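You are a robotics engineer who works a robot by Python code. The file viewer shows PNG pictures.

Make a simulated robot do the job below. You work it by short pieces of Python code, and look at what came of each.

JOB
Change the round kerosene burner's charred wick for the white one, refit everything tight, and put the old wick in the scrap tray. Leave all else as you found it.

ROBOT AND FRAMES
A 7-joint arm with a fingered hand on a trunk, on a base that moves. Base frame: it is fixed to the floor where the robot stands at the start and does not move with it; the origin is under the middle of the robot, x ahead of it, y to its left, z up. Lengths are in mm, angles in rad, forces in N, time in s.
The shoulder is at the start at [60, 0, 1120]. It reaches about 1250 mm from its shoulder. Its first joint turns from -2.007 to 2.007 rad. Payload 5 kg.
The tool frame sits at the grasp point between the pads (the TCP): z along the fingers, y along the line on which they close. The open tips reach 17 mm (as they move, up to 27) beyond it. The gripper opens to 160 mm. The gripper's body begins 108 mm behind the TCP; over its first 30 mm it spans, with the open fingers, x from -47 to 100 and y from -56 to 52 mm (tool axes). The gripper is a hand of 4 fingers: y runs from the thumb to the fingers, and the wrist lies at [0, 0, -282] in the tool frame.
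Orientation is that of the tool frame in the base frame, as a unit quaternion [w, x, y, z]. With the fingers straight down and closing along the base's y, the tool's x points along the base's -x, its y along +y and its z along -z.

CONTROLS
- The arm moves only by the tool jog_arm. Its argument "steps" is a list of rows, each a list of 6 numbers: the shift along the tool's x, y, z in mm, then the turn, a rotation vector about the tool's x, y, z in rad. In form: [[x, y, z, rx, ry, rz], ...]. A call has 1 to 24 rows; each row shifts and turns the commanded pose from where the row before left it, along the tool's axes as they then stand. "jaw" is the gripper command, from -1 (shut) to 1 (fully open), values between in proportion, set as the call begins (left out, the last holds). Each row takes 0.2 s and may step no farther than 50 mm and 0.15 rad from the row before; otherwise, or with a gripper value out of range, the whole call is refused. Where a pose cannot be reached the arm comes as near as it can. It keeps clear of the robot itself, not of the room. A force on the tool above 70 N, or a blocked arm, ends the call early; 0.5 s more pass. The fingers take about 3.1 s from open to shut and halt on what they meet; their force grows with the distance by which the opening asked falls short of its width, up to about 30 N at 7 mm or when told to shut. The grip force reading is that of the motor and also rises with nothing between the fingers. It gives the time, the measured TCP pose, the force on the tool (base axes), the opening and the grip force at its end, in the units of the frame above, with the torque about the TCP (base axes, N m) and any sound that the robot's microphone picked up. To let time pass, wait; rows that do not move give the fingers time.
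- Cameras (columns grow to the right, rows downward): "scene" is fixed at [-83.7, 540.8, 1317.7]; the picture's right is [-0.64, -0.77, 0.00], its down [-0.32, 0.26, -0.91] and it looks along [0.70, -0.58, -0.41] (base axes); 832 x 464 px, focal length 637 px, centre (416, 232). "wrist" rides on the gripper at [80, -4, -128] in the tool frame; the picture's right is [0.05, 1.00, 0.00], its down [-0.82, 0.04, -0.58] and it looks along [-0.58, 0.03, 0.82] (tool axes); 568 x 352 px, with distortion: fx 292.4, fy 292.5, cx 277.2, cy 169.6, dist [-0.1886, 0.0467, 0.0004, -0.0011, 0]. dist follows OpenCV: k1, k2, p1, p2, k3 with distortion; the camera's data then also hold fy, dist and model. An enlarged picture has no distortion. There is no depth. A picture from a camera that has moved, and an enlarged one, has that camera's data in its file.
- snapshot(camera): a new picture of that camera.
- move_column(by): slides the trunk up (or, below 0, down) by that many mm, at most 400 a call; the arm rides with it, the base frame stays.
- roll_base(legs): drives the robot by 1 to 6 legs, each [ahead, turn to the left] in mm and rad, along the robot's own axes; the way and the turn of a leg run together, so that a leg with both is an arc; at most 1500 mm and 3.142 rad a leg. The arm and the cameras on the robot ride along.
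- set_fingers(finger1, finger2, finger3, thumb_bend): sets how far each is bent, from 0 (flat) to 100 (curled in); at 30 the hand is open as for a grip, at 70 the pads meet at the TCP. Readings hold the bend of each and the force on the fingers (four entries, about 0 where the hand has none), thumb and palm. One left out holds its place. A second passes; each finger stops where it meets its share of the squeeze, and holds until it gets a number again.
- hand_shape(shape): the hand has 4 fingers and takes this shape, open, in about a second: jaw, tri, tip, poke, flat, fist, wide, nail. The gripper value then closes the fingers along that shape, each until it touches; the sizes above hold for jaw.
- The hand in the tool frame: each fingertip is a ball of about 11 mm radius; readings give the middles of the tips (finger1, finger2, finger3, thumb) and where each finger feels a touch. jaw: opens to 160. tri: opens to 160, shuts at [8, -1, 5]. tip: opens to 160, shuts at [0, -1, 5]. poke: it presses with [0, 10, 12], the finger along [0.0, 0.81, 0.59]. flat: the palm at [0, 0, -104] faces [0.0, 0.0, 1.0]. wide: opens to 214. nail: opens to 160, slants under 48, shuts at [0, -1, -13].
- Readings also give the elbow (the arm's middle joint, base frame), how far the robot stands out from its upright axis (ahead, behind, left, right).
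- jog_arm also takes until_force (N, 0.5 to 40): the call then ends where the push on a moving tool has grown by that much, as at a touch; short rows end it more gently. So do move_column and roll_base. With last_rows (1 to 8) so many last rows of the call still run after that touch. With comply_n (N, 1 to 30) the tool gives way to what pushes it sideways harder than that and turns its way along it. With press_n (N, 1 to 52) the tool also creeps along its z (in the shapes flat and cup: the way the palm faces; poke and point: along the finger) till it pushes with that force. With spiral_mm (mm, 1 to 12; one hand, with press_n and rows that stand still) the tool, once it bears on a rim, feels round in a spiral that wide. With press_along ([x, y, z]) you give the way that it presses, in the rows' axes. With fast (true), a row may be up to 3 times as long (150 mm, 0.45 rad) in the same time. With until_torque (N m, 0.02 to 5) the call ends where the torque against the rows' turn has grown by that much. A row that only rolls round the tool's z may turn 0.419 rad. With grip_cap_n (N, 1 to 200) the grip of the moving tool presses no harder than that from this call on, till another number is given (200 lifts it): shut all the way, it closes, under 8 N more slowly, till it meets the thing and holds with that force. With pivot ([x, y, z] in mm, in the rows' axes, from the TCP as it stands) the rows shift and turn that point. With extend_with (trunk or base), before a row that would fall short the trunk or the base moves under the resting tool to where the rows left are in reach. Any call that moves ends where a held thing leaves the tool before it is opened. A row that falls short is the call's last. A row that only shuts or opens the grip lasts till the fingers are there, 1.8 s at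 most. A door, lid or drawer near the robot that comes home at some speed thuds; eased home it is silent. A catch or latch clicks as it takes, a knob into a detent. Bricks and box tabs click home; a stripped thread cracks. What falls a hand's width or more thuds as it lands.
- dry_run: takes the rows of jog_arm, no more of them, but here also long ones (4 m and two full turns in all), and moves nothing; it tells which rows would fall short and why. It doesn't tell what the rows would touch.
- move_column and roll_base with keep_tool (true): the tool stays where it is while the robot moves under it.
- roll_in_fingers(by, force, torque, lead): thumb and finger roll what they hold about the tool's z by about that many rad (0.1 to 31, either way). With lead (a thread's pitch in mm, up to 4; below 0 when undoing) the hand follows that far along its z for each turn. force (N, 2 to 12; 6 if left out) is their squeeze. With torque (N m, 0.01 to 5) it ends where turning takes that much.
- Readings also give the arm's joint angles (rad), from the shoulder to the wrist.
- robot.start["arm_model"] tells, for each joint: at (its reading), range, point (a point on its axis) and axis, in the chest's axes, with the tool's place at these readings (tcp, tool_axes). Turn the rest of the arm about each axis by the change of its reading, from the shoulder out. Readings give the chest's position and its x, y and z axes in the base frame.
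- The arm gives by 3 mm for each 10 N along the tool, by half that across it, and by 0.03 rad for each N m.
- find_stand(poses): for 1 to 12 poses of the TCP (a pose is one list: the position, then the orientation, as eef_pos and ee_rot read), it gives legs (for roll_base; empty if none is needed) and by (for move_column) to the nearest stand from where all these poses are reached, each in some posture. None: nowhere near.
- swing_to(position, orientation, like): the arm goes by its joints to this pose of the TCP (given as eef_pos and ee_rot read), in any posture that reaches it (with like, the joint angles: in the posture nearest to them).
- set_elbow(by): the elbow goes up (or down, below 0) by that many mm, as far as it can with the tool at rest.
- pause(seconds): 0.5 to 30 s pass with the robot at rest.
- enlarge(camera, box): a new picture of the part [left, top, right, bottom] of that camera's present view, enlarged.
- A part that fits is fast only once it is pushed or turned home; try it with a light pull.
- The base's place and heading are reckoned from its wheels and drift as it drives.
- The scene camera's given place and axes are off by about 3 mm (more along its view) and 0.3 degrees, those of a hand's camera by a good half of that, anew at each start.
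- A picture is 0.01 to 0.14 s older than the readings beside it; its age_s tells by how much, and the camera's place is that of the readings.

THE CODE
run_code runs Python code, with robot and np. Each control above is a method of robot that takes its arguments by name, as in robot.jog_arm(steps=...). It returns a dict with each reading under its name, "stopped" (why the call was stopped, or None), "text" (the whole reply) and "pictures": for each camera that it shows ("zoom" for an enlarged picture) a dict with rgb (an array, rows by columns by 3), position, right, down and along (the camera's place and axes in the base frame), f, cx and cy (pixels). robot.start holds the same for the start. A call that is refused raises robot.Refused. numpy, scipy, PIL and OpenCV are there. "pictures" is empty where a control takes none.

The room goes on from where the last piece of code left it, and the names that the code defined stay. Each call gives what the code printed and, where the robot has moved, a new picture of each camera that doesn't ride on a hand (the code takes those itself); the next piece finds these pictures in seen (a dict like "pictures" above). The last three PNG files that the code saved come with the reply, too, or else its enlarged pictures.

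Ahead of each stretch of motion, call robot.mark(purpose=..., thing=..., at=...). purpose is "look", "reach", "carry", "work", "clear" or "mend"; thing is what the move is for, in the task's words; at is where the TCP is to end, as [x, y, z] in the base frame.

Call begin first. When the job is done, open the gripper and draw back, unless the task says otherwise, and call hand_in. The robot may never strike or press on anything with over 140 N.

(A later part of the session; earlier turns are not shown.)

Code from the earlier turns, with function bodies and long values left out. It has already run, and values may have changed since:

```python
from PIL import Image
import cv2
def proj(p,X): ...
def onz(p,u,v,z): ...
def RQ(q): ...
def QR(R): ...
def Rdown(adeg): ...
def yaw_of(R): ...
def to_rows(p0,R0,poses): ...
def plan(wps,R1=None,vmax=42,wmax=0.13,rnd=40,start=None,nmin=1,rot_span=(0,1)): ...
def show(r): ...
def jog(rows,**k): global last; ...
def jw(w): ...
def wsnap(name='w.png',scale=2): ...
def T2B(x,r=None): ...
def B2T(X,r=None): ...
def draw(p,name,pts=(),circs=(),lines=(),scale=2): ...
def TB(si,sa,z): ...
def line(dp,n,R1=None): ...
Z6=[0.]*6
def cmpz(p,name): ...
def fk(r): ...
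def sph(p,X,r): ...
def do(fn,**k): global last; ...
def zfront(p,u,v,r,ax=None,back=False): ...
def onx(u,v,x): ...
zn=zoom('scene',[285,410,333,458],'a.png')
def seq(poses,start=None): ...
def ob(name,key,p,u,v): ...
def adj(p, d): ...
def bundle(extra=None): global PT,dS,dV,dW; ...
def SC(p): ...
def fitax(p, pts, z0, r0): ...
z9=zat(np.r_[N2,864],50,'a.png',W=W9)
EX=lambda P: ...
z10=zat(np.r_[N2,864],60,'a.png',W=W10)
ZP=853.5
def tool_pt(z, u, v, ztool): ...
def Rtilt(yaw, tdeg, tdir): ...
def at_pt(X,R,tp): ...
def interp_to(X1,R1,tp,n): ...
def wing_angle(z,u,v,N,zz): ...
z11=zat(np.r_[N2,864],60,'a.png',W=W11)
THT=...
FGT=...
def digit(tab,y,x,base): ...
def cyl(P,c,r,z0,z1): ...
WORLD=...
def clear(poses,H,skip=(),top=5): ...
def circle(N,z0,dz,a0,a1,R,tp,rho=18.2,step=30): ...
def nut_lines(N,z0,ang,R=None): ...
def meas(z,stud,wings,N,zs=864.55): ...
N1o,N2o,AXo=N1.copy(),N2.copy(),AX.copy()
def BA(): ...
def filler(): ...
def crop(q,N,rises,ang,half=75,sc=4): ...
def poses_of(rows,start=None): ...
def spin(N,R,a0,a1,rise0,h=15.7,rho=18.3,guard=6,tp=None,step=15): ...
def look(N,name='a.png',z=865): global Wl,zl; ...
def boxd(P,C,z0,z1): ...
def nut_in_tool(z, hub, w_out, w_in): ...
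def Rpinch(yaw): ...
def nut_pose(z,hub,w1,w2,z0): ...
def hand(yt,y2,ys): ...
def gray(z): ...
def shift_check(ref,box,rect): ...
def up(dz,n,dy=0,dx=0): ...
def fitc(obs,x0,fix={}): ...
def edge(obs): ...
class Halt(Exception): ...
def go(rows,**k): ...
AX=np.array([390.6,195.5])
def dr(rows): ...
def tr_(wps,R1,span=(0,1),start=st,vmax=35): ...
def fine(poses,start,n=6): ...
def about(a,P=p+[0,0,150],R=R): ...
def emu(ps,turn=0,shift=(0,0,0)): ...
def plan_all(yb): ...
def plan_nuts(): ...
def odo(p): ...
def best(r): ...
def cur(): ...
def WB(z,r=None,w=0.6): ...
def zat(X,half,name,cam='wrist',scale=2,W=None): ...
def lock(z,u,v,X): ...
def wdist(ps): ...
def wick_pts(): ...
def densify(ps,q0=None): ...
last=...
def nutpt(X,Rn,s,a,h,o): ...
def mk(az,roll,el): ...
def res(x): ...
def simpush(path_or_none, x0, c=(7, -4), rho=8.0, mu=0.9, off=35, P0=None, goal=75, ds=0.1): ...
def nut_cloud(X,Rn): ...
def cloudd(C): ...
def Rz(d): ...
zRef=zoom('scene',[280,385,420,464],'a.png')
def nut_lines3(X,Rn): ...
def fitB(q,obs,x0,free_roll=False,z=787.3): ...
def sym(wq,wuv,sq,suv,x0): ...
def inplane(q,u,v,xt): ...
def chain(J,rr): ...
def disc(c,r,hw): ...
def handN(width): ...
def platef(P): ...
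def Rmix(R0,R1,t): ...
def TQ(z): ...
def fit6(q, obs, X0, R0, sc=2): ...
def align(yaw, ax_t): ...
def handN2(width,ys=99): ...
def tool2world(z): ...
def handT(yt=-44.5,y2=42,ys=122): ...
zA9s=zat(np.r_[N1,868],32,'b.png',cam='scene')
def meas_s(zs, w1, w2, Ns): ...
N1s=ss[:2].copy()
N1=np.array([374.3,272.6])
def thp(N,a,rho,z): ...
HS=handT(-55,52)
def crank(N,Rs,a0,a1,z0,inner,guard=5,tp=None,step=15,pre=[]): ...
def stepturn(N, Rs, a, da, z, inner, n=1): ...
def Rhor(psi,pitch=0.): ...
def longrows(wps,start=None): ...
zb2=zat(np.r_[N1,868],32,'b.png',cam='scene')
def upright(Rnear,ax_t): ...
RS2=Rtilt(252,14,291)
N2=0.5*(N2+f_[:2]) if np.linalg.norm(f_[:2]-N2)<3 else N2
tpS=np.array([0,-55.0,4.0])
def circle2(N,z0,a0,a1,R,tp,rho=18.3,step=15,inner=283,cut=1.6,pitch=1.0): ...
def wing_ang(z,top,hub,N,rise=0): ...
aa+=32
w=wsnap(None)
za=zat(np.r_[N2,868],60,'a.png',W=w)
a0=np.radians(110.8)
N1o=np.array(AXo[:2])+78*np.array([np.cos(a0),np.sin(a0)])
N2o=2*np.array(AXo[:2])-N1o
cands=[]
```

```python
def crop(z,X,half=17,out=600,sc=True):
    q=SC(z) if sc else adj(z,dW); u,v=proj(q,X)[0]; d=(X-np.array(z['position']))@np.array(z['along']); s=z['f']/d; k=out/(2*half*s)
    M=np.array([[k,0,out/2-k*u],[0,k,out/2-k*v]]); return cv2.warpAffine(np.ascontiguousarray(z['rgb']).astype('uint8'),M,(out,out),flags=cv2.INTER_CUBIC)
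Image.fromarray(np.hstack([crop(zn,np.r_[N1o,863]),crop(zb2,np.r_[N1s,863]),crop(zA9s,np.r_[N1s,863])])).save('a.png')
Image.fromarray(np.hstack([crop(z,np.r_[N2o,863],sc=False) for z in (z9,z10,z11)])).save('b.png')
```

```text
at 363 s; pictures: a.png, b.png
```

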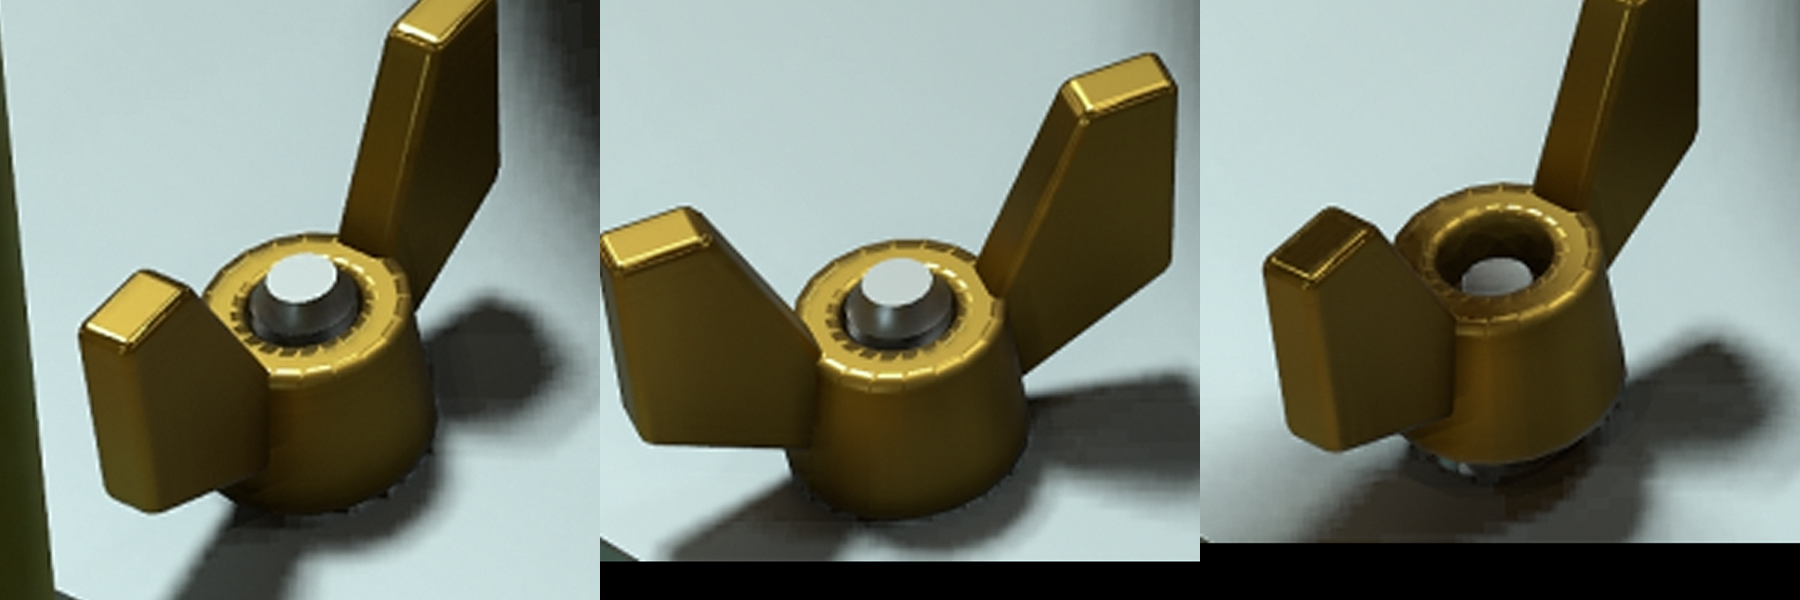

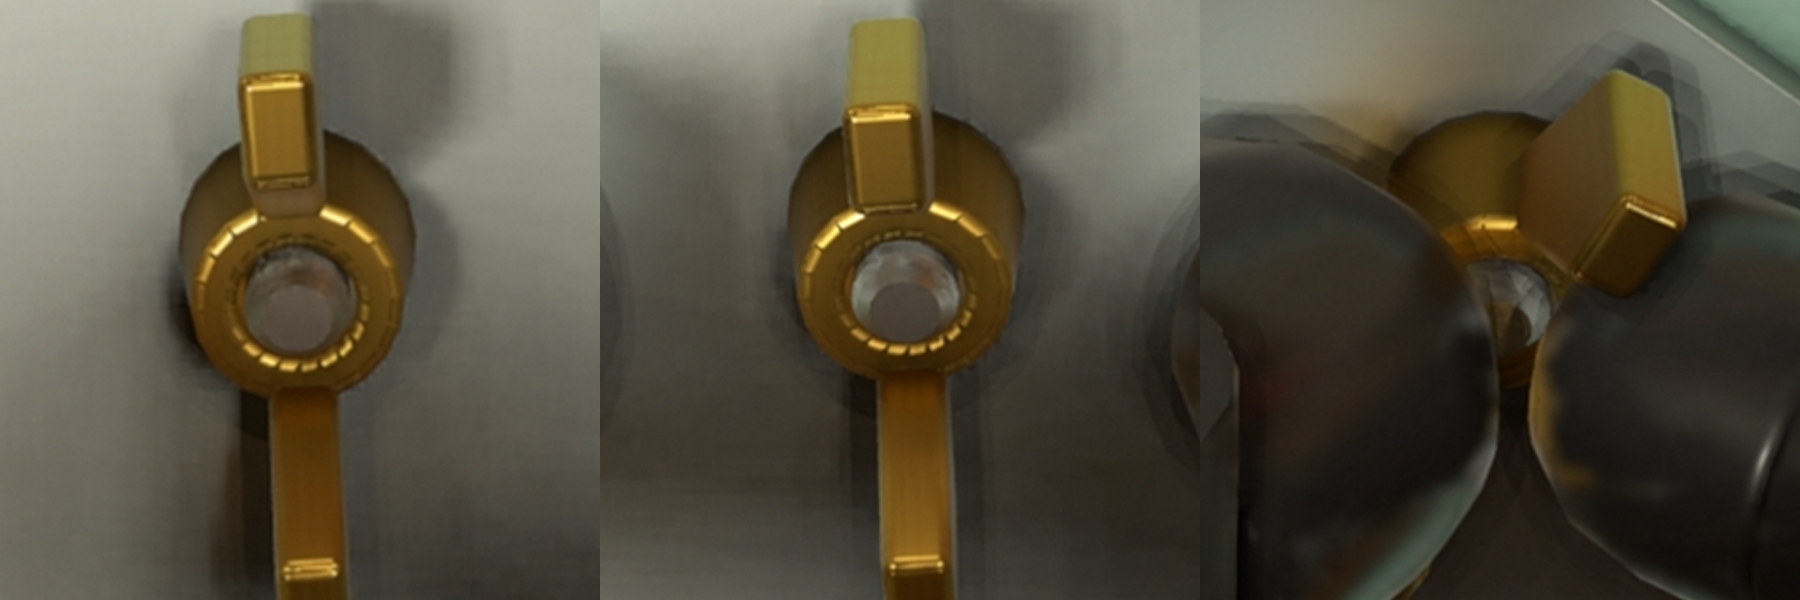

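```python
def handJ():
    H=hand(-92,90.5,90.5)
    for nm,x in (('f1',30),('f2',0),('f3',-30)):
        j=(x,91,-18.5); k=(x,72,-58)
        H[nm]=np.vstack([chain([(x,90.5,6.5),j,k,(x,42,-110)],[11,11.5,12.5,14]),disc(j,12,12),disc(k,13.5,12.5),[[x,98,16.5,1]]])
    j=(0,-92.4,-18); k=(0,-73.6,-55)
    H['thumb']=np.vstack([chain([(0,-91.8,4.3),j,k,(0,-42,-110)],[11.5,12,13.5,15]),disc(k,14.4,12.5),disc(j,13.5,12.5)])
    return H
HJ=handJ(); fk12=np.array([15,90.7,6.5]); fk23=np.array([-15,91.5,6.5])
WORLD['knob']=lambda P: np.linalg.norm(P-np.r_[AX[0]-127*0.974,AX[1]-127*0.228,822],axis=1)-20
def forkpose(N,out,yaw,fk,z=ZP+16.6,tilt=5,sh=1.0):
    R=Rtilt(yaw,tilt,out); return at_pt([N[0]+sh*np.cos(np.radians(out)),N[1]+sh*np.sin(np.radians(out)),z],R,fk)
sk=('nutA','nutB','table')
p,R=cur()
for nm,N,out,fk,yaws in (('N1 a',N1,103,fk12,(325,310,295,280,265,250,243)),('N1 b',N1,103,fk23,(150,130,110,90,75,66)),('N2',N2,283,fk12,(168,150,130,110,95,85))):
    ps=[forkpose(N,out,y,fk) for y in yaws]
    print(nm)
    for y,q in zip(yaws,ps): print('  ',y,clear([q],HJ,skip=sk,top=4))
    wp=[(p+[0,0,80],R),(ps[0][0]+[0,0,80],ps[0][1])]+ps
    print('   ',robot.dry_run(steps=longrows(wp))['text'].split('\n')[0][:300])
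```

```text
N1 a
   325 [(('body', 'sticks'), 1.2), (('f2', 'plate'), 4.6), (('f1', 'collar'), 5.5), (('f1', 'plate'), 6.6)]
   310 [(('f1', 'collar'), 3.2), (('f2', 'plate'), 4.4), (('f1', 'plate'), 6.8), (('f2', 'tank'), 6.9)]
   295 [(('thumb', 'shelf'), 2.0), (('f1', 'collar'), 4.0), (('f2', 'plate'), 4.3), (('f2', 'tank'), 6.8)]
   280 [(('thumb', 'shelf'), 0.1), (('f2', 'plate'), 4.3), (('f1', 'collar'), 6.3), (('f2', 'tank'), 6.8)]
   265 [(('f1', 'collar'), 3.7), (('f2', 'plate'), 4.3), (('f1', 'plate'), 6.7), (('f2', 'tank'), 6.7)]
   250 [(('f1', 'collar'), 3.9), (('f2', 'plate'), 4.3), (('f1', 'plate'), 6.4), (('f2', 'tank'), 6.7)]
   243 [(('f2', 'plate'), 4.3), (('f1', 'collar'), 5.0), (('f1', 'plate'), 6.2), (('f2', 'tank'), 6.7)]
Traceback (most recent call last):
  File "code169", line 7, in longrows
    p,R=start or cur(); out=[]
                 ~~~^^
  File "code106", line 8, in cur
    def cur(): return best(last)
                      ~~~~^^^^^^
  File "code106", line 6, in best
    p,R=_best0(r)
        ~~~~~~^^^
  File "code19", line 3, in best
    pf,Rf=fk(r); p=0.7*pf+0.3*np.array(r['eef_pos']); Rm=RQ(r['ee_rot'])
          ~~^^^
TypeError: 'numpy.ndarray' object is not callable
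at 363 s; pictures: none, as the robot has not moved
```

```python
import linecache, ast
src=None
for i in range(1,200):
    L=linecache.getlines('code%d'%i)
    if any(l.startswith('def fk(') for l in L):
        t=ast.parse(''.join(L)); 
        for n in t.body:
            if isinstance(n,ast.FunctionDef) and n.name=='fk': src=''.join(L[n.lineno-1:n.end_lineno])
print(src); exec(src); print(cur())
p,R=cur()
for nm,N,out,fkk,yaws in (('N1 a',N1,103,fk12,(320,295,265,243)),('N1 b',N1,103,fk23,(150,130,110,90,75,66)),('N2',N2,283,fk12,(168,150,130,110,95,85))):
    ps=[forkpose(N,out,y,fkk) for y in yaws]
    print(nm)
    for y,q in zip(yaws,ps): print('  ',y,clear([q],HJ,skip=sk,top=4))
    wp=[(p+[0,0,80],R),(ps[0][0]+[0,0,80],ps[0][1])]+ps
    print('   ',robot.dry_run(steps=longrows(wp))['text'].split('\n')[0][:300])
```

```text
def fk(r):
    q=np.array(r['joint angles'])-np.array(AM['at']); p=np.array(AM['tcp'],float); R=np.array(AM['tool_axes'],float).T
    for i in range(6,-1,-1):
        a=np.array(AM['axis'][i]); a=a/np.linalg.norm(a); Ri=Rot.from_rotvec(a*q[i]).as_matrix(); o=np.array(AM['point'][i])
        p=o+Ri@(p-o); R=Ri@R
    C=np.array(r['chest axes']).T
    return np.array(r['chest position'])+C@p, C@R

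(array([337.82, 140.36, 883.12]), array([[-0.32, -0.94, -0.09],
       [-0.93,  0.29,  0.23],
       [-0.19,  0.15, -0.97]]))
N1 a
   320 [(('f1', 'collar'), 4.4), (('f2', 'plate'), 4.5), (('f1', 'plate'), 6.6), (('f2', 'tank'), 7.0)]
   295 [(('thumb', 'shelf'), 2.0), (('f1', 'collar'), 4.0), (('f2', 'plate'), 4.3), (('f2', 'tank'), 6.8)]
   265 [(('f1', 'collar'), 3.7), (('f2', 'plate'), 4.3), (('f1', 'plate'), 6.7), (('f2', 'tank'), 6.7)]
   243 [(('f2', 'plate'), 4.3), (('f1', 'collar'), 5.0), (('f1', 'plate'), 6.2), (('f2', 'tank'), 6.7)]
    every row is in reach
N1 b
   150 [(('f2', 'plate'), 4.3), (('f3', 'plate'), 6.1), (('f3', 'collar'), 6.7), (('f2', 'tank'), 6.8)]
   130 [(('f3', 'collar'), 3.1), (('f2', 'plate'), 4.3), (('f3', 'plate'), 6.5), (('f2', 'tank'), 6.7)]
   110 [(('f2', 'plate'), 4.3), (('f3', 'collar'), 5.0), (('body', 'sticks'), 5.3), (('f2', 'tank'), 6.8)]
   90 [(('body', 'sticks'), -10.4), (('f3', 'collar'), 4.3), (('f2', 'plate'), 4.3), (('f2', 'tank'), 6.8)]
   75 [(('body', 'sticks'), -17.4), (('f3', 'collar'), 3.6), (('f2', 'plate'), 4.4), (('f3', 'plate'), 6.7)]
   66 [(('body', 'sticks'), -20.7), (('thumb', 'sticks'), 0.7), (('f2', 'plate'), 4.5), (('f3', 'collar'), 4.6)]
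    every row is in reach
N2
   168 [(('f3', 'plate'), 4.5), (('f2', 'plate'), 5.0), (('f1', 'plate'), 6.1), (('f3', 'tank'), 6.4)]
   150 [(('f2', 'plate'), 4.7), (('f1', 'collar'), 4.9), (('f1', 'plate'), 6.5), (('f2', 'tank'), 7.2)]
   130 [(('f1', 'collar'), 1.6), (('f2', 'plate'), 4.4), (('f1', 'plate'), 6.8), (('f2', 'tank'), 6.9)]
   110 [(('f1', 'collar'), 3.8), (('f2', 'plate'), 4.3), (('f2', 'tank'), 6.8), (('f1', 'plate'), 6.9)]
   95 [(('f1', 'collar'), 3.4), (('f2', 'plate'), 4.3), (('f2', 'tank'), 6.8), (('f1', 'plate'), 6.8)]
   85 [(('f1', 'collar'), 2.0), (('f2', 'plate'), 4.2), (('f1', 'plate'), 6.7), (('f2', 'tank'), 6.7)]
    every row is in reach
at 363 s; pictures: scene
```

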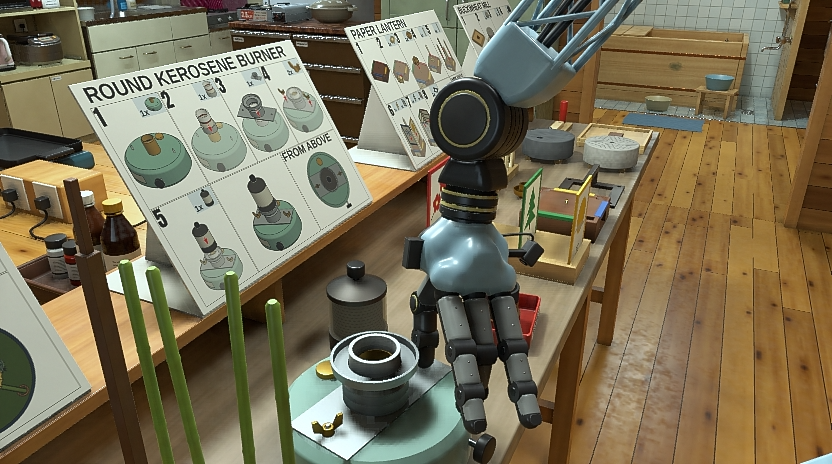

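```python
import re
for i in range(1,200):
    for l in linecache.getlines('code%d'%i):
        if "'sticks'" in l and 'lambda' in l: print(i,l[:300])
def handJ(yf=90.5,yt=-91.8):
    H=hand(yt,yf,yf); v=[np.interp(yf,FGT[:,0],FGT[:,k]) for k in range(6)]
    for nm,x in (('f1',30),('f2',0),('f3',-30)):
        j=(x,v[2],v[3]); k=(x,v[4],v[5])
        H[nm]=np.vstack([chain([(x,yf,6.5),j,k,(x,42,-110)],[11,11.5,12.5,14]),disc(j,12,12),disc(k,13.5,12.5),[[x,yf+6,17,1]]])
    v=[np.interp(yt,THT[:,0],THT[:,k]) for k in range(6)]; j=(0,v[2],v[3]); k=(0,v[4],v[5])
    H['thumb']=np.vstack([chain([(0,yt,4.3),j,k,(0,-42,-110)],[11.5,12,13.5,15]),disc(k,14.4,12.5),disc(j,13.5,12.5)])
    return H
HJ2=handJ(84,-85); fkk=np.array([15,84,6.5]); p,R=cur()
def tiltN1(y): return float(np.interp(y,[305,332],[6,2]))
for y in (335,330,325,315,305,295,280,265,250,240):
    q=forkpose(N1,103,y,fkk,tilt=tiltN1(y),sh=1.2); qs=[(q[0]+[0,0,dz],q[1]) for dz in ((0,15,30,45) if y>322 else (0,))]
    print(y,clear(qs,HJ2,skip=sk+('plate','tank'),top=3))
for y0 in (335,330):
    ps=[forkpose(N1,103,y,fkk,tilt=tiltN1(y),sh=1.2) for y in (y0,300,270,240)]
    print(y0,robot.dry_run(steps=longrows([(p+[0,0,80],R),(ps[0][0]+[0,0,80],ps[0][1])]+ps))['text'].split('\n')[0][:300])
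```

```text
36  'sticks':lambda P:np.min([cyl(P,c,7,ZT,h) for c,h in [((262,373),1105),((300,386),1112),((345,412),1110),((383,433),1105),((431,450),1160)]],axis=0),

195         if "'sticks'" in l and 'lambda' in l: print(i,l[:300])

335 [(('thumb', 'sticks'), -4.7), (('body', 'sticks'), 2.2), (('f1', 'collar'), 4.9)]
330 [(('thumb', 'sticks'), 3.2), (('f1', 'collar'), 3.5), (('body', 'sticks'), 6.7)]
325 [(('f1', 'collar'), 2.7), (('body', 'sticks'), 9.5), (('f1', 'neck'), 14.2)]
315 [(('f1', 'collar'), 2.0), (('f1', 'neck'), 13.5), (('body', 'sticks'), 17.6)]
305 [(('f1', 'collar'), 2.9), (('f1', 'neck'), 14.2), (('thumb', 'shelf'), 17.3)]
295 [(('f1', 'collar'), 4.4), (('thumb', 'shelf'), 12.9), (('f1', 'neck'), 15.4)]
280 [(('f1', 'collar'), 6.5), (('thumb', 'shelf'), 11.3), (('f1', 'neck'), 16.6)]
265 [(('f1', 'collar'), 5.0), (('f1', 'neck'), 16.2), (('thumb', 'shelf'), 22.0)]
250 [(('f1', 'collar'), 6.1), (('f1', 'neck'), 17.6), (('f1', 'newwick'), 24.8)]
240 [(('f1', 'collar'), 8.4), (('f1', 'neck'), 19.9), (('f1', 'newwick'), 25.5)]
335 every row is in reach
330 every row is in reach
at 363 s; pictures: scene
```

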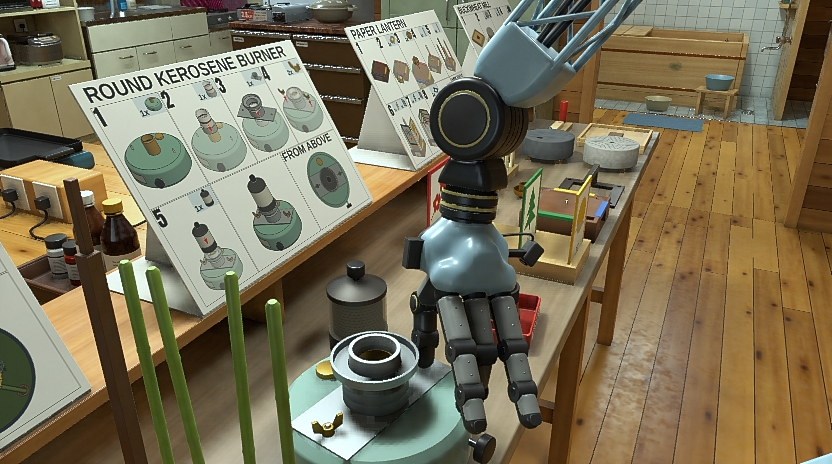

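```python
WORLD['nutB']=cloudd(nut_cloud(np.r_[N2,ZP],Rz(273.5)))
p,R=cur()
qF=forkpose(N1,103,320,fkk,z=ZP+17.3,tilt=4,sh=1.5); preF=qF[0]+[0,0,70]
rows=plan([p+[-1,-6,25],p+[0,-4,78],preF+[0,-40,12],preF],qF[1],vmax=42,rnd=25,rot_span=(0.2,1))
ps=densify(poses_of(rows)); print(len(rows),clear(ps,HS,top=5),clear([(preF,qF[1])],handJ(),top=3))
print(clear([(qF[0]+[0,0,dz],qF[1]) for dz in (0,10,20,30,45)],HJ2,skip=('table','plate','tank'),top=5))
robot.mark(purpose='reach',thing='wing nut (left stud)',at=qF[0].round(1).tolist())
go(rows)
do('hand_shape',shape='jaw')
w=wsnap('w.png')
```

```text
14 [(('thumb', 'plate'), 4.5), (('thumb', 'nutB'), 5.4), (('thumb', 'tank'), 7.0), (('body', 'sticks'), 12.4), (('thumb', 'collar'), 12.9)] [(('body', 'sticks'), 12.4), (('f1', 'collar'), 27.0), (('thumb', 'sticks'), 30.8)]
[(('f1', 'nutA'), 0.9), (('f2', 'nutA'), 1.5), (('f1', 'collar'), 2.6), (('body', 'sticks'), 12.4), (('f1', 'neck'), 14.1)]
t 366.7 pos [413.6 345.3 941.9] yaw 319.9 z [0.013, -0.0749, -0.9971] F [-0.1, 0.2, -0.6] M [0.01, 0.02, -0.01] w 84.4 gf 0.2 stop None
   ff [0.0, 0.0, 0.0, 0.1, 0.0, 0.0] tips [[31.4, 122.9, -12.9], [-0.1, 51.4, 6.3], [-29.7, 125.3, -14.7], [-0.1, -55.1, 3.6]] q [-0.318, 0.702, 0.866, 1.744, -0.677, 1.056, -2.911]
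t 367.6 pos [413.9 345.9 940.5] yaw 319.9 z [0.0125, -0.0705, -0.9974] F [1.0, -0.4, 0.0] M [0.02, 0.01, -0.01] w 158.7 gf 0.0 stop None
   ff [0.0, 0.0, 0.0, 0.0, 0.0, 0.0] tips [[29.9, 92.0, 4.6], [-0.4, 88.9, 6.7], [-30.1, 91.0, 6.2], [0.6, -90.0, 4.5]] q [-0.318, 0.702, 0.866, 1.744, -0.679, 1.054, -2.909]
at 368 s; pictures: scene, w.png
```

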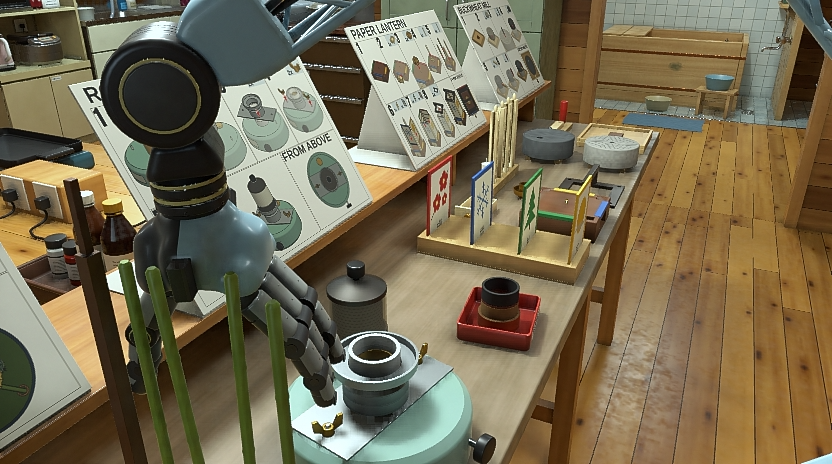

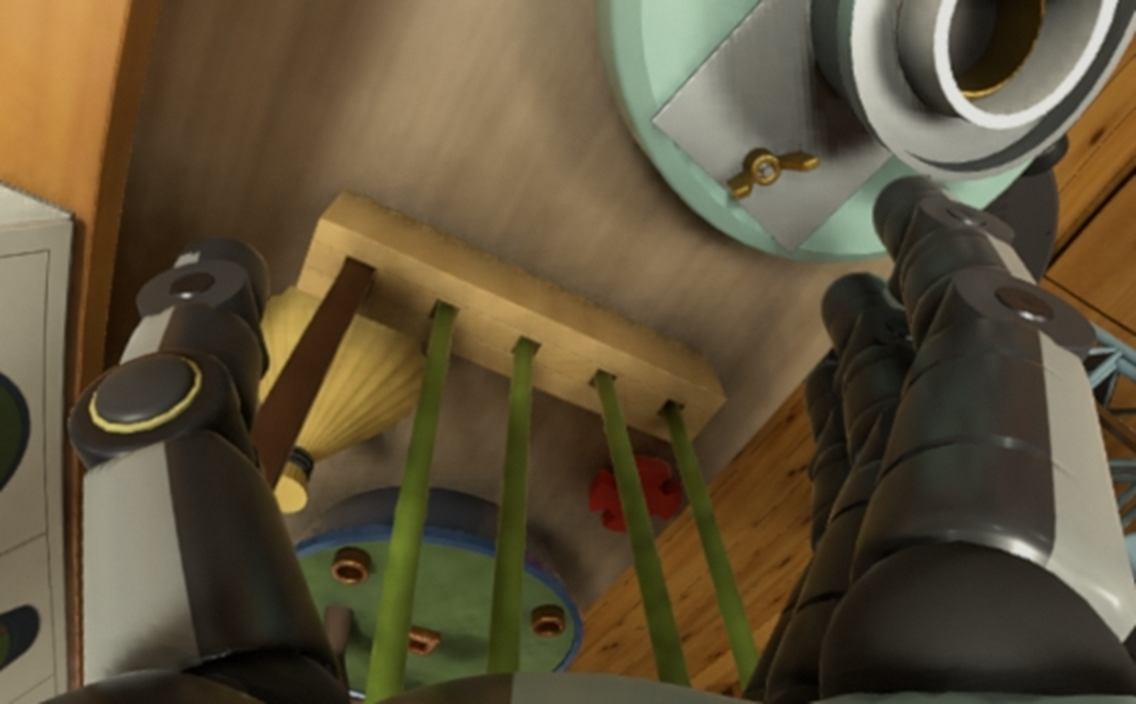

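```python
za=zat(np.r_[N1,865],50,'b.png',W=w); qa=WB(za)
p,R=cur()
jog(seq([(qF[0]+[0,0,dz]+np.array([-0.225,0.974,0])*e,qF[1]) for dz,e in ((66,1),(59,2),(51,2),(43,2),(35,2),(28,1.5),(23,1))])+[Z6],jaw=jw(146),until_force=4)
w=wsnap(None); za2=zat(np.r_[N1,870],60,'a.png',W=w); zb=zat(np.r_[N1,880],50,'c.png',cam='scene')
p,R=cur(); print([(p+R@np.array(t)-np.r_[N1,ZP]).round(1) for t in last['fingertips']])
```

```text
t 369.8 pos [416.5 346.8 898.1] yaw 319.8 z [0.019, -0.0645, -0.9977] F [0.1, 0.4, 0.3] M [0.0, 0.02, -0.01] w 145.2 gf 0.0 stop None
   ff [0.0, 0.0, 0.1, 0.0, 0.0, 0.0] tips [[29.6, 82.8, 5.3], [0.1, 83.6, 6.8], [-30.1, 84.0, 5.9], [0.1, -85.9, 4.0]] q [-0.34, 0.75, 0.826, 1.765, -0.73, 0.984, -2.873]
[array([12.5, -6.3, 43.6]), array([-10.6,  11.9,  40.5]), array([-34. ,  31.1,  39.7]), array([ 98.5, 141.7,  37. ])]
at 370 s; pictures: scene, b.png, a.png, c.png
```

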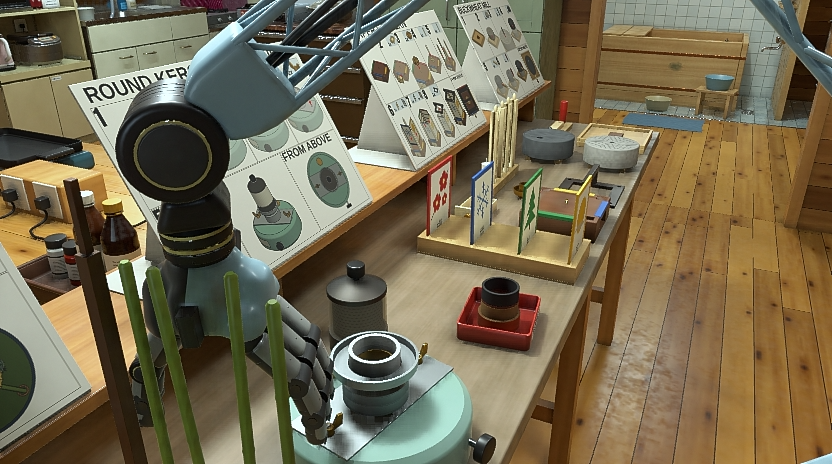

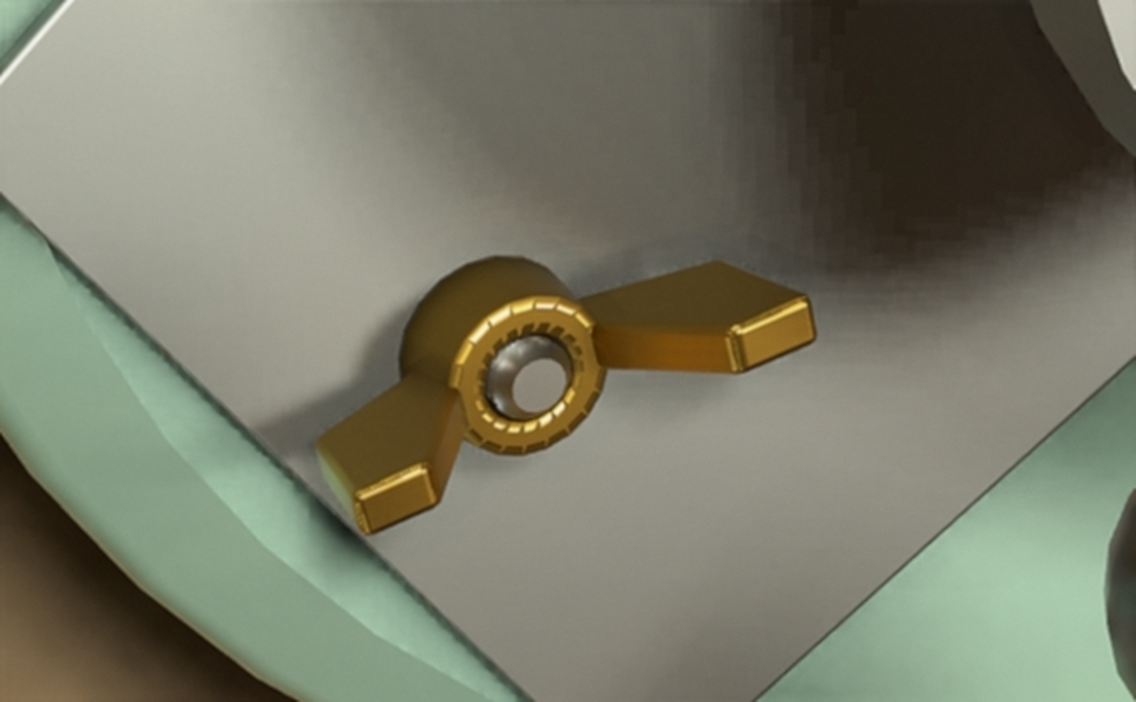

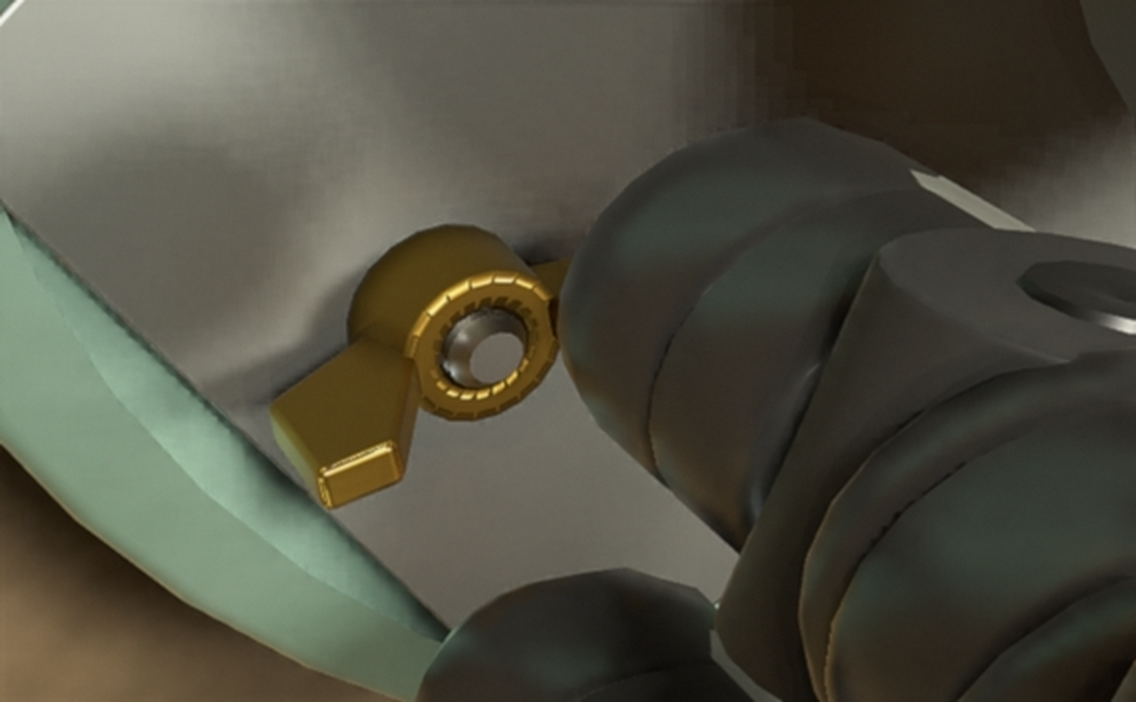

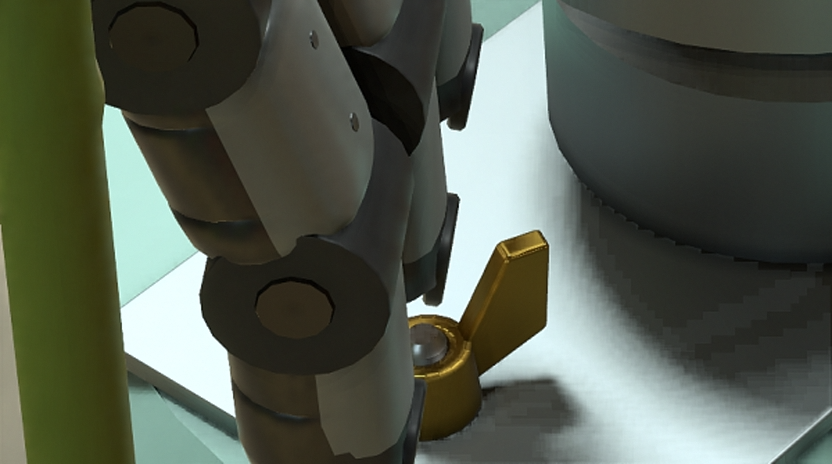

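```python
q=tool2world(za2); stud=onz(q,496/2,357/2,864.55); print(stud, onz(qa,540/2,386/2,864.55), N1)
def wa(z,top,stud):
    q=tool2world(z); a=onz(q,top[0]/2,top[1]/2,ZP+19.6); c=onz(q,stud[0]/2,stud[1]/2,864.55); d=(a-c)[:2]; return round(float(np.degrees(np.arctan2(d[1],d[0]))%360),1),round(float(np.linalg.norm(d)),1)
print(wa(za2,(360,475),(496,357)))
t=np.array(last['fingertips']); fkk=np.array([15,(t[0,1]+t[1,1])/2,6.2]); Nf=stud[:2]
R0=Rtilt(322,4,103)
def fpose(N,yaw,tilt,out,z,dx=0,dy=0,sh=0.8):
    R=Rtilt(yaw,tilt,out); c=np.r_[N+sh*np.array([np.cos(np.radians(out)),np.sin(np.radians(out))]),z]+R[:,0]*dx+R[:,1]*dy
    return at_pt(c,R,fkk)
ps=[fpose(Nf,322,4,103,ZP+h,dx=0.5,dy=-1.3) for h in (38,34,30,27,24,21,19,17.3)]
print(clear(ps,HJ2,skip=sk+('plate','tank'),top=3))
jog(seq(ps),until_force=3.5)
p,R=cur(); print([(p+R@np.array(t)-np.r_[Nf,ZP]).round(1) for t in last['fingertips']])
w=wsnap(None); za=zat(np.r_[N1,870],60,'a.png',W=w); zb=zat(np.r_[N1,875],50,'c.png',cam='scene')
```

```text
[373.71 272.37 864.55] [372.98 272.66 864.55] [374.3 272.6]
(77.8, 14.0)
[(('f1', 'collar'), 2.0), (('body', 'sticks'), 10.9), (('f1', 'neck'), 13.5)]
t 371.8 pos [414.4 347.3 870.7] yaw 321.9 z [0.0156, -0.071, -0.9974] F [-0.2, -0.3, 0.6] M [0.02, -0.01, -0.02] w 145.2 gf 0.1 stop None
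   ff [0.1, 0.1, 0.0, 0.1, 0.1, 0.0] tips [[29.6, 82.8, 5.3], [0.1, 83.6, 6.8], [-30.1, 84.0, 5.9], [0.1, -85.9, 4.0]] q [-0.356, 0.784, 0.808, 1.777, -0.764, 0.956, -2.88]
[array([12.9, -6.2, 17.1]), array([-10.8,  11.1,  14. ]), array([-34.9,  29.4,  13.2]), array([ 93.4, 144.8,   9. ])]
at 372 s; pictures: scene, a.png, c.png
```

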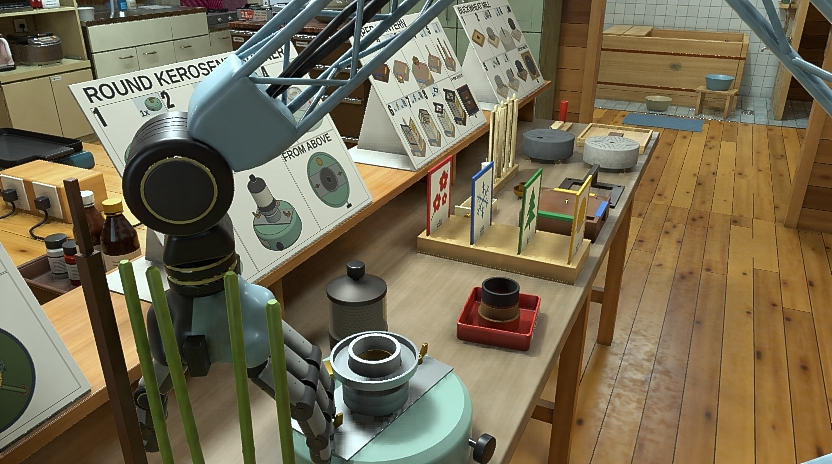

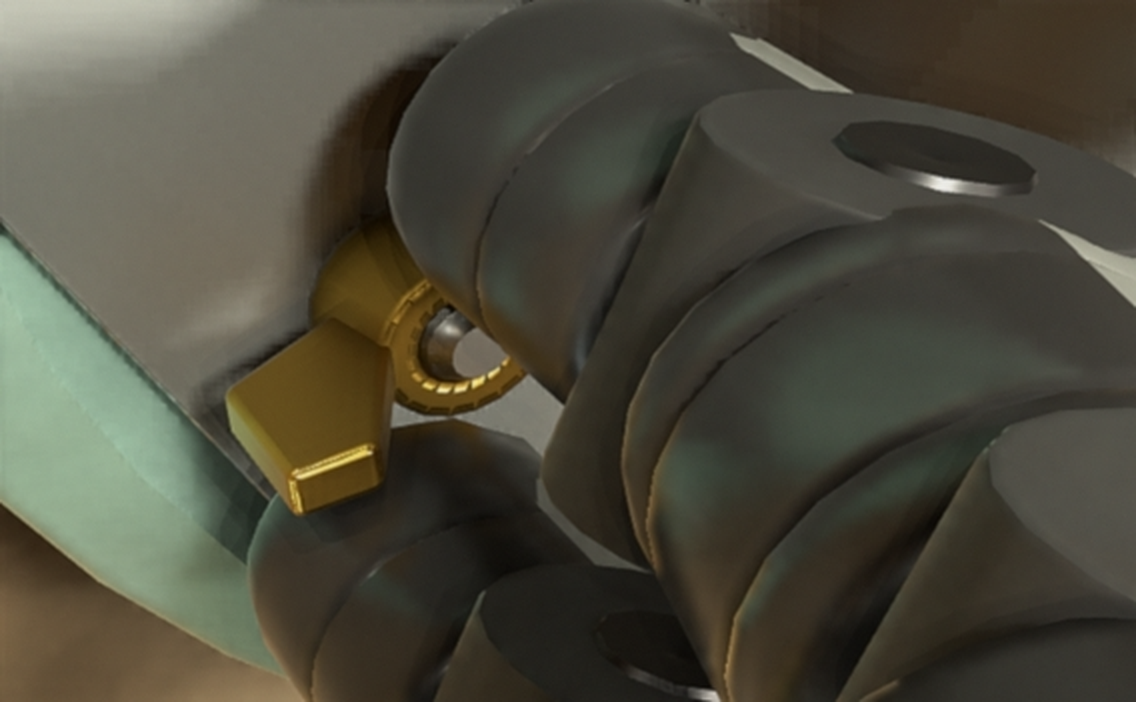

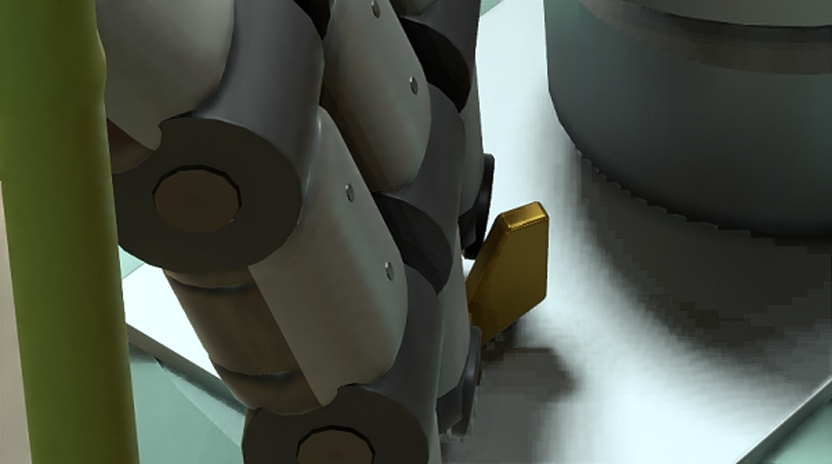

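```python
robot.mark(purpose='work',thing='wing nut (left stud)',at=fpose(Nf,255,5,103,ZP+17)[0].round(1).tolist())
def fturn(N,out,y0,y1,z=ZP+17.0,guard=7,tilt=5,step=4.7,dy=0):
    n=int(np.ceil(abs(y1-y0)/step)); jog(seq([fpose(N,y,tilt,out,z,dy=dy) for y in np.linspace(y0,y1,n+1)[1:]])+[Z6],until_force=guard)
    p,R=cur(); F=np.array(last['wrist_force']); M=np.array(last['moment'])+np.cross((p-np.r_[N,870])/1000,F)
    print('torque at nut %.2f'%M[2],[(p+R@np.array(t)-np.r_[N,ZP]).round(1) for t in last['fingertips'][:2]])
fturn(Nf,103,322,294)
w=wsnap(None); za=zat(np.r_[N1,870],60,'a.png',W=w); zb=zat(np.r_[N1,875],50,'c.png',cam='scene')
print(shift_check(zRef,[280,385,420,464],(420,405,530,462)))
```

```text
t 374.1 pos [443.6 316.6 875.9] yaw 294.2 z [0.0183, -0.0856, -0.9962] F [1.4, -1.5, 0.9] M [-0.08, 0.1, 0.32] w 146.1 gf 0.1 stop None
   ff [4.2, 1.4, 0.0, 0.0, 0.1, 0.0] tips [[29.2, 82.0, 6.7], [-0.1, 84.5, 6.2], [-30.1, 84.0, 5.9], [0.1, -85.9, 4.0]] q [-0.379, 0.749, 0.7, 1.745, -0.684, 0.939, -2.517]
   >> ['touch: [[24.4, 92.4, 7.2], [6.0, 77.6, 6.6], -, -]']
torque at nut 0.15 [array([  6.8, -13.1,  19.2]), array([-7.6, 12.5, 17.2])]
(0, 0, 0.92)
at 374 s; pictures: scene, a.png, c.png
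```

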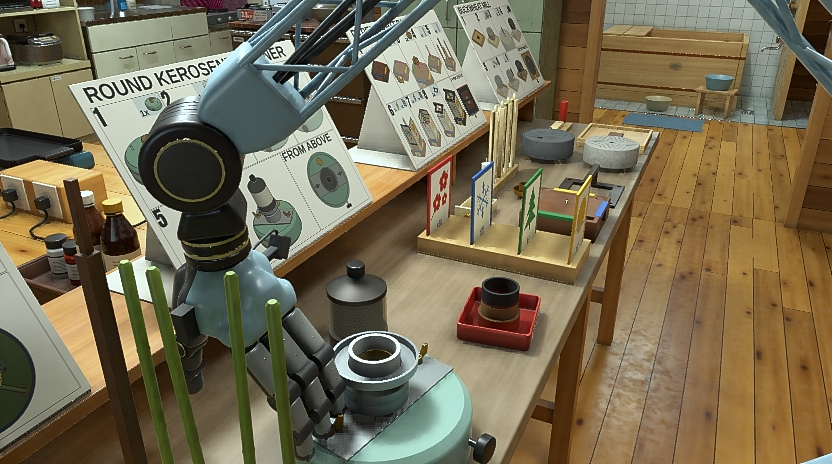

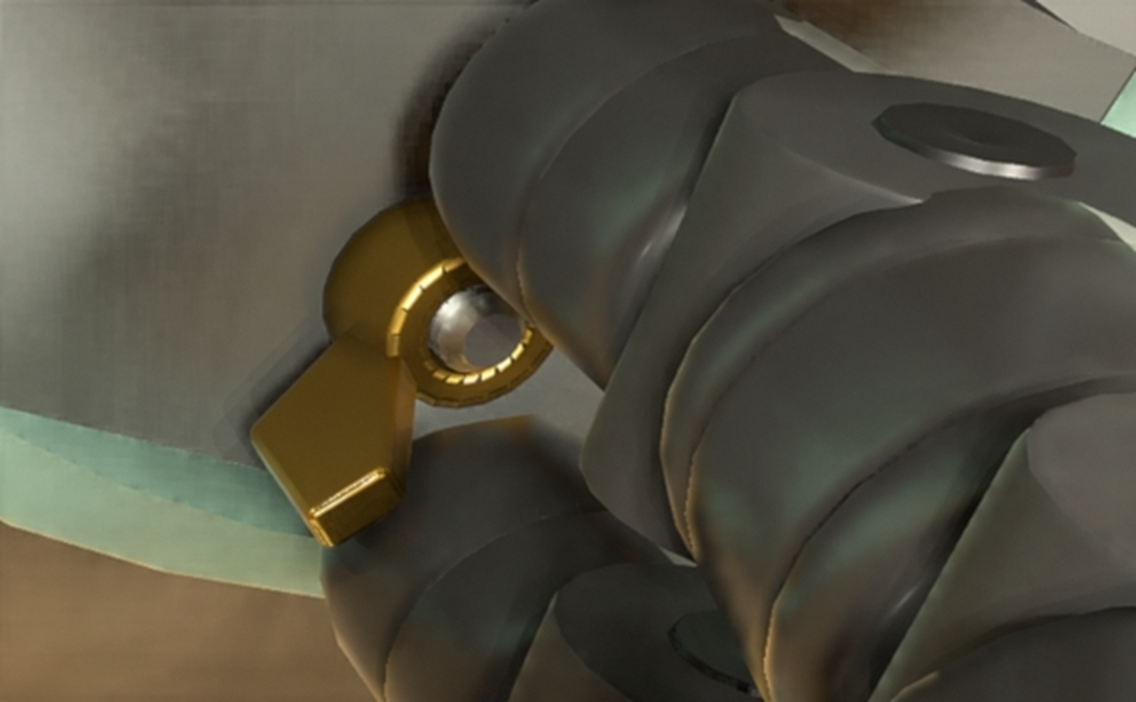

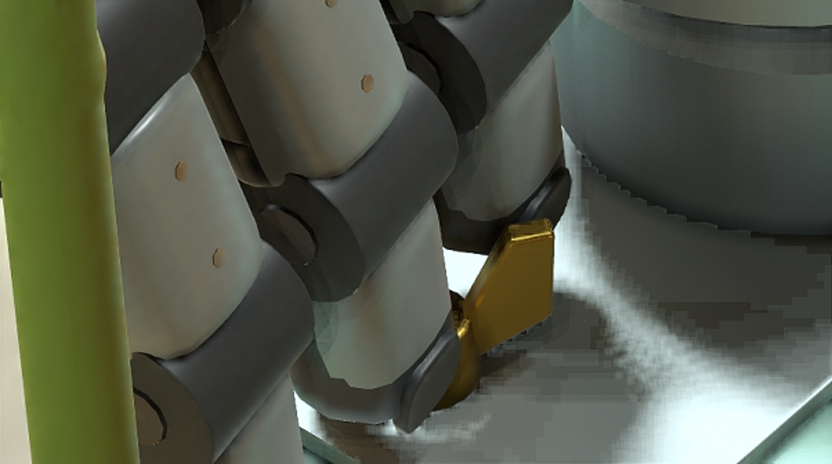

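```python
print(wa(za,(357,507),(490,343)))
fturn(Nf,103,294,269,z=ZP+16.3,dy=-0.5)
w=wsnap(None); za=zat(np.r_[N1,870],60,'a.png',W=w); zb=zat(np.r_[N1,875],50,'c.png',cam='scene')
print(shift_check(zRef,[280,385,420,464],(560,395,700,450)))
```

```text
(64.6, 13.7)
t 376.2 pos [458.6 283.2 876.4] yaw 268.9 z [0.0133, -0.0849, -0.9963] F [1.0, -3.8, 0.7] M [-0.05, 0.14, 0.43] w 146.0 gf 0.0 stop None
   ff [8.6, 5.5, 0.0, 0.0, 0.1, 0.0] tips [[30.0, 82.5, 6.7], [0.3, 84.3, 6.1], [-30.1, 84.0, 5.9], [0.1, -85.9, 4.0]] q [-0.382, 0.71, 0.607, 1.752, -0.6, 0.904, -2.192]
   >> ['touch: [[24.4, 92.9, 7.0], [6.4, 77.8, 7.3], -, -]']
torque at nut 0.10 [array([  1.1, -15.9,  18.2]), array([-0.3, 13.8, 16.3])]
(0, 0, 0.98)
at 376 s; pictures: scene, a.png, c.png
```

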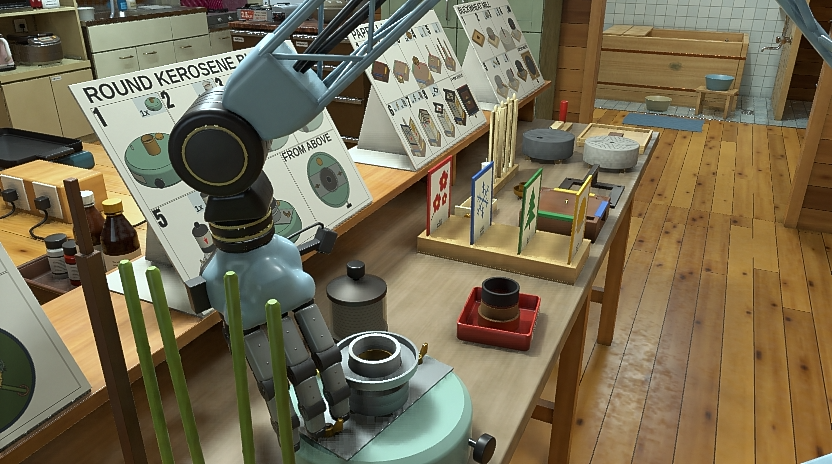

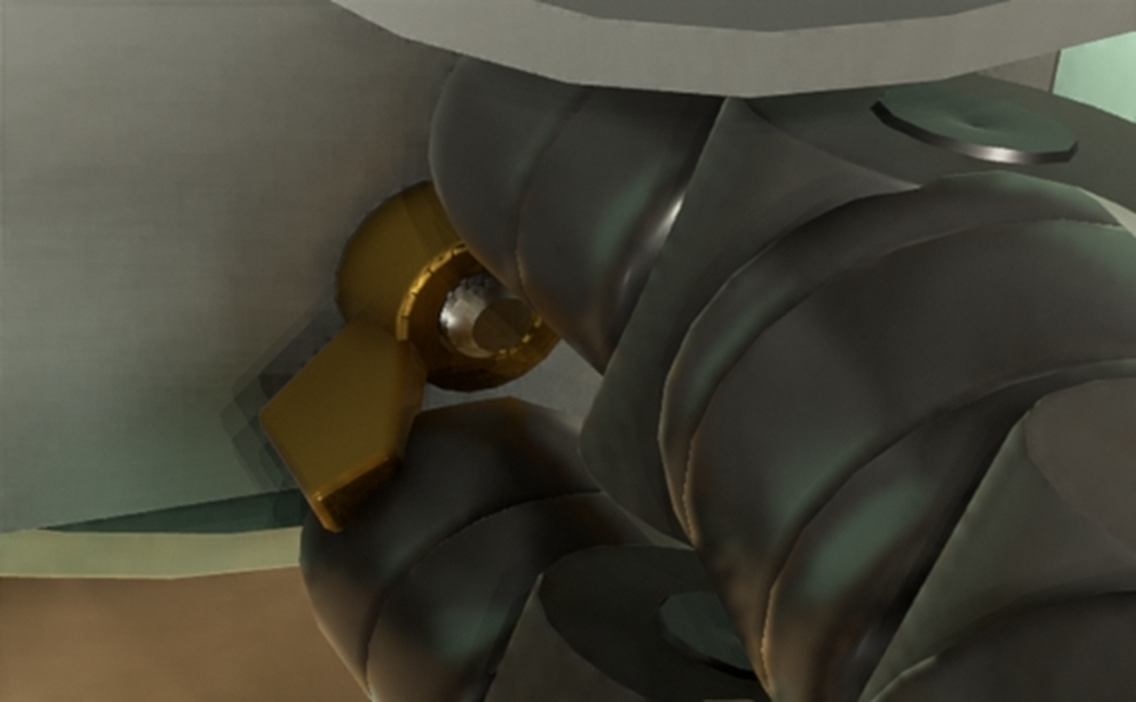

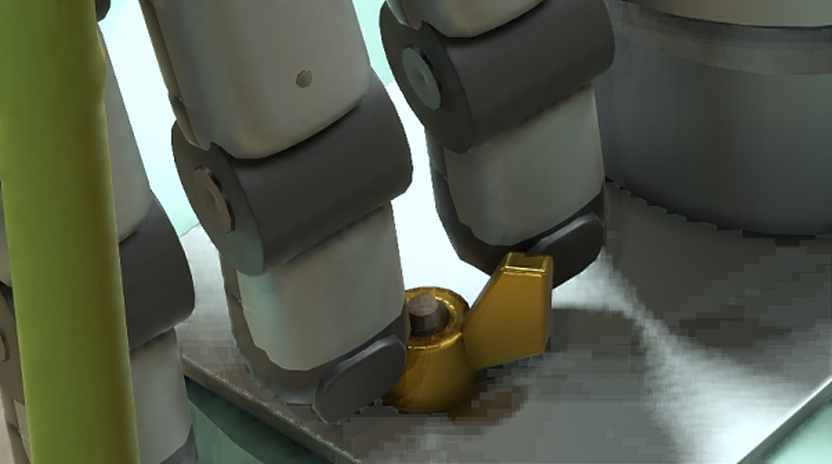

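```python
print(wa(za,(362,495),(503,323)))
fturn(Nf,103,269,251,z=ZP+16.0,dy=-1.0,guard=6)
w=wsnap(None); za=zat(np.r_[N1,870],60,'a.png',W=w); zb=zat(np.r_[N1,875],50,'c.png',cam='scene')
print(shift_check(zRef,[280,385,420,464],(560,395,700,450)))
```

```text
(41.8, 14.1)
t 378.1 pos [458.1 258.4 880.2] yaw 252.1 z [0.016, -0.0897, -0.9958] F [1.6, -1.0, -0.8] M [-0.03, 0.03, 0.24] w 145.7 gf 0.0 stop stopped in row 5: the force on the tool changed by as much as was asked; the commanded pose now lies on the row's line, as far along as the tool got
   ff [9.6, 8.0, 0.1, 0.0, 0.0, 0.0] tips [[30.3, 80.0, 8.5], [0.5, 84.8, 6.1], [-30.1, 84.0, 5.9], [0.1, -85.9, 4.0]] q [-0.391, 0.67, 0.539, 1.784, -0.55, 0.869, -1.96]
   >> ['touch: [[24.4, 89.7, 8.1], [4.6, 78.6, 7.0], -, -]', "stopped in row 5: the force on the tool changed by as much as was asked; the commanded pose now lies on the row's line, as far along as the tool got"]
torque at nut 0.17 [array([ -1.2, -16.9,  16.8]), array([ 3.2, 13.1, 16.6])]
(1, 0, 0.79)
at 378 s; pictures: scene, a.png, c.png
```

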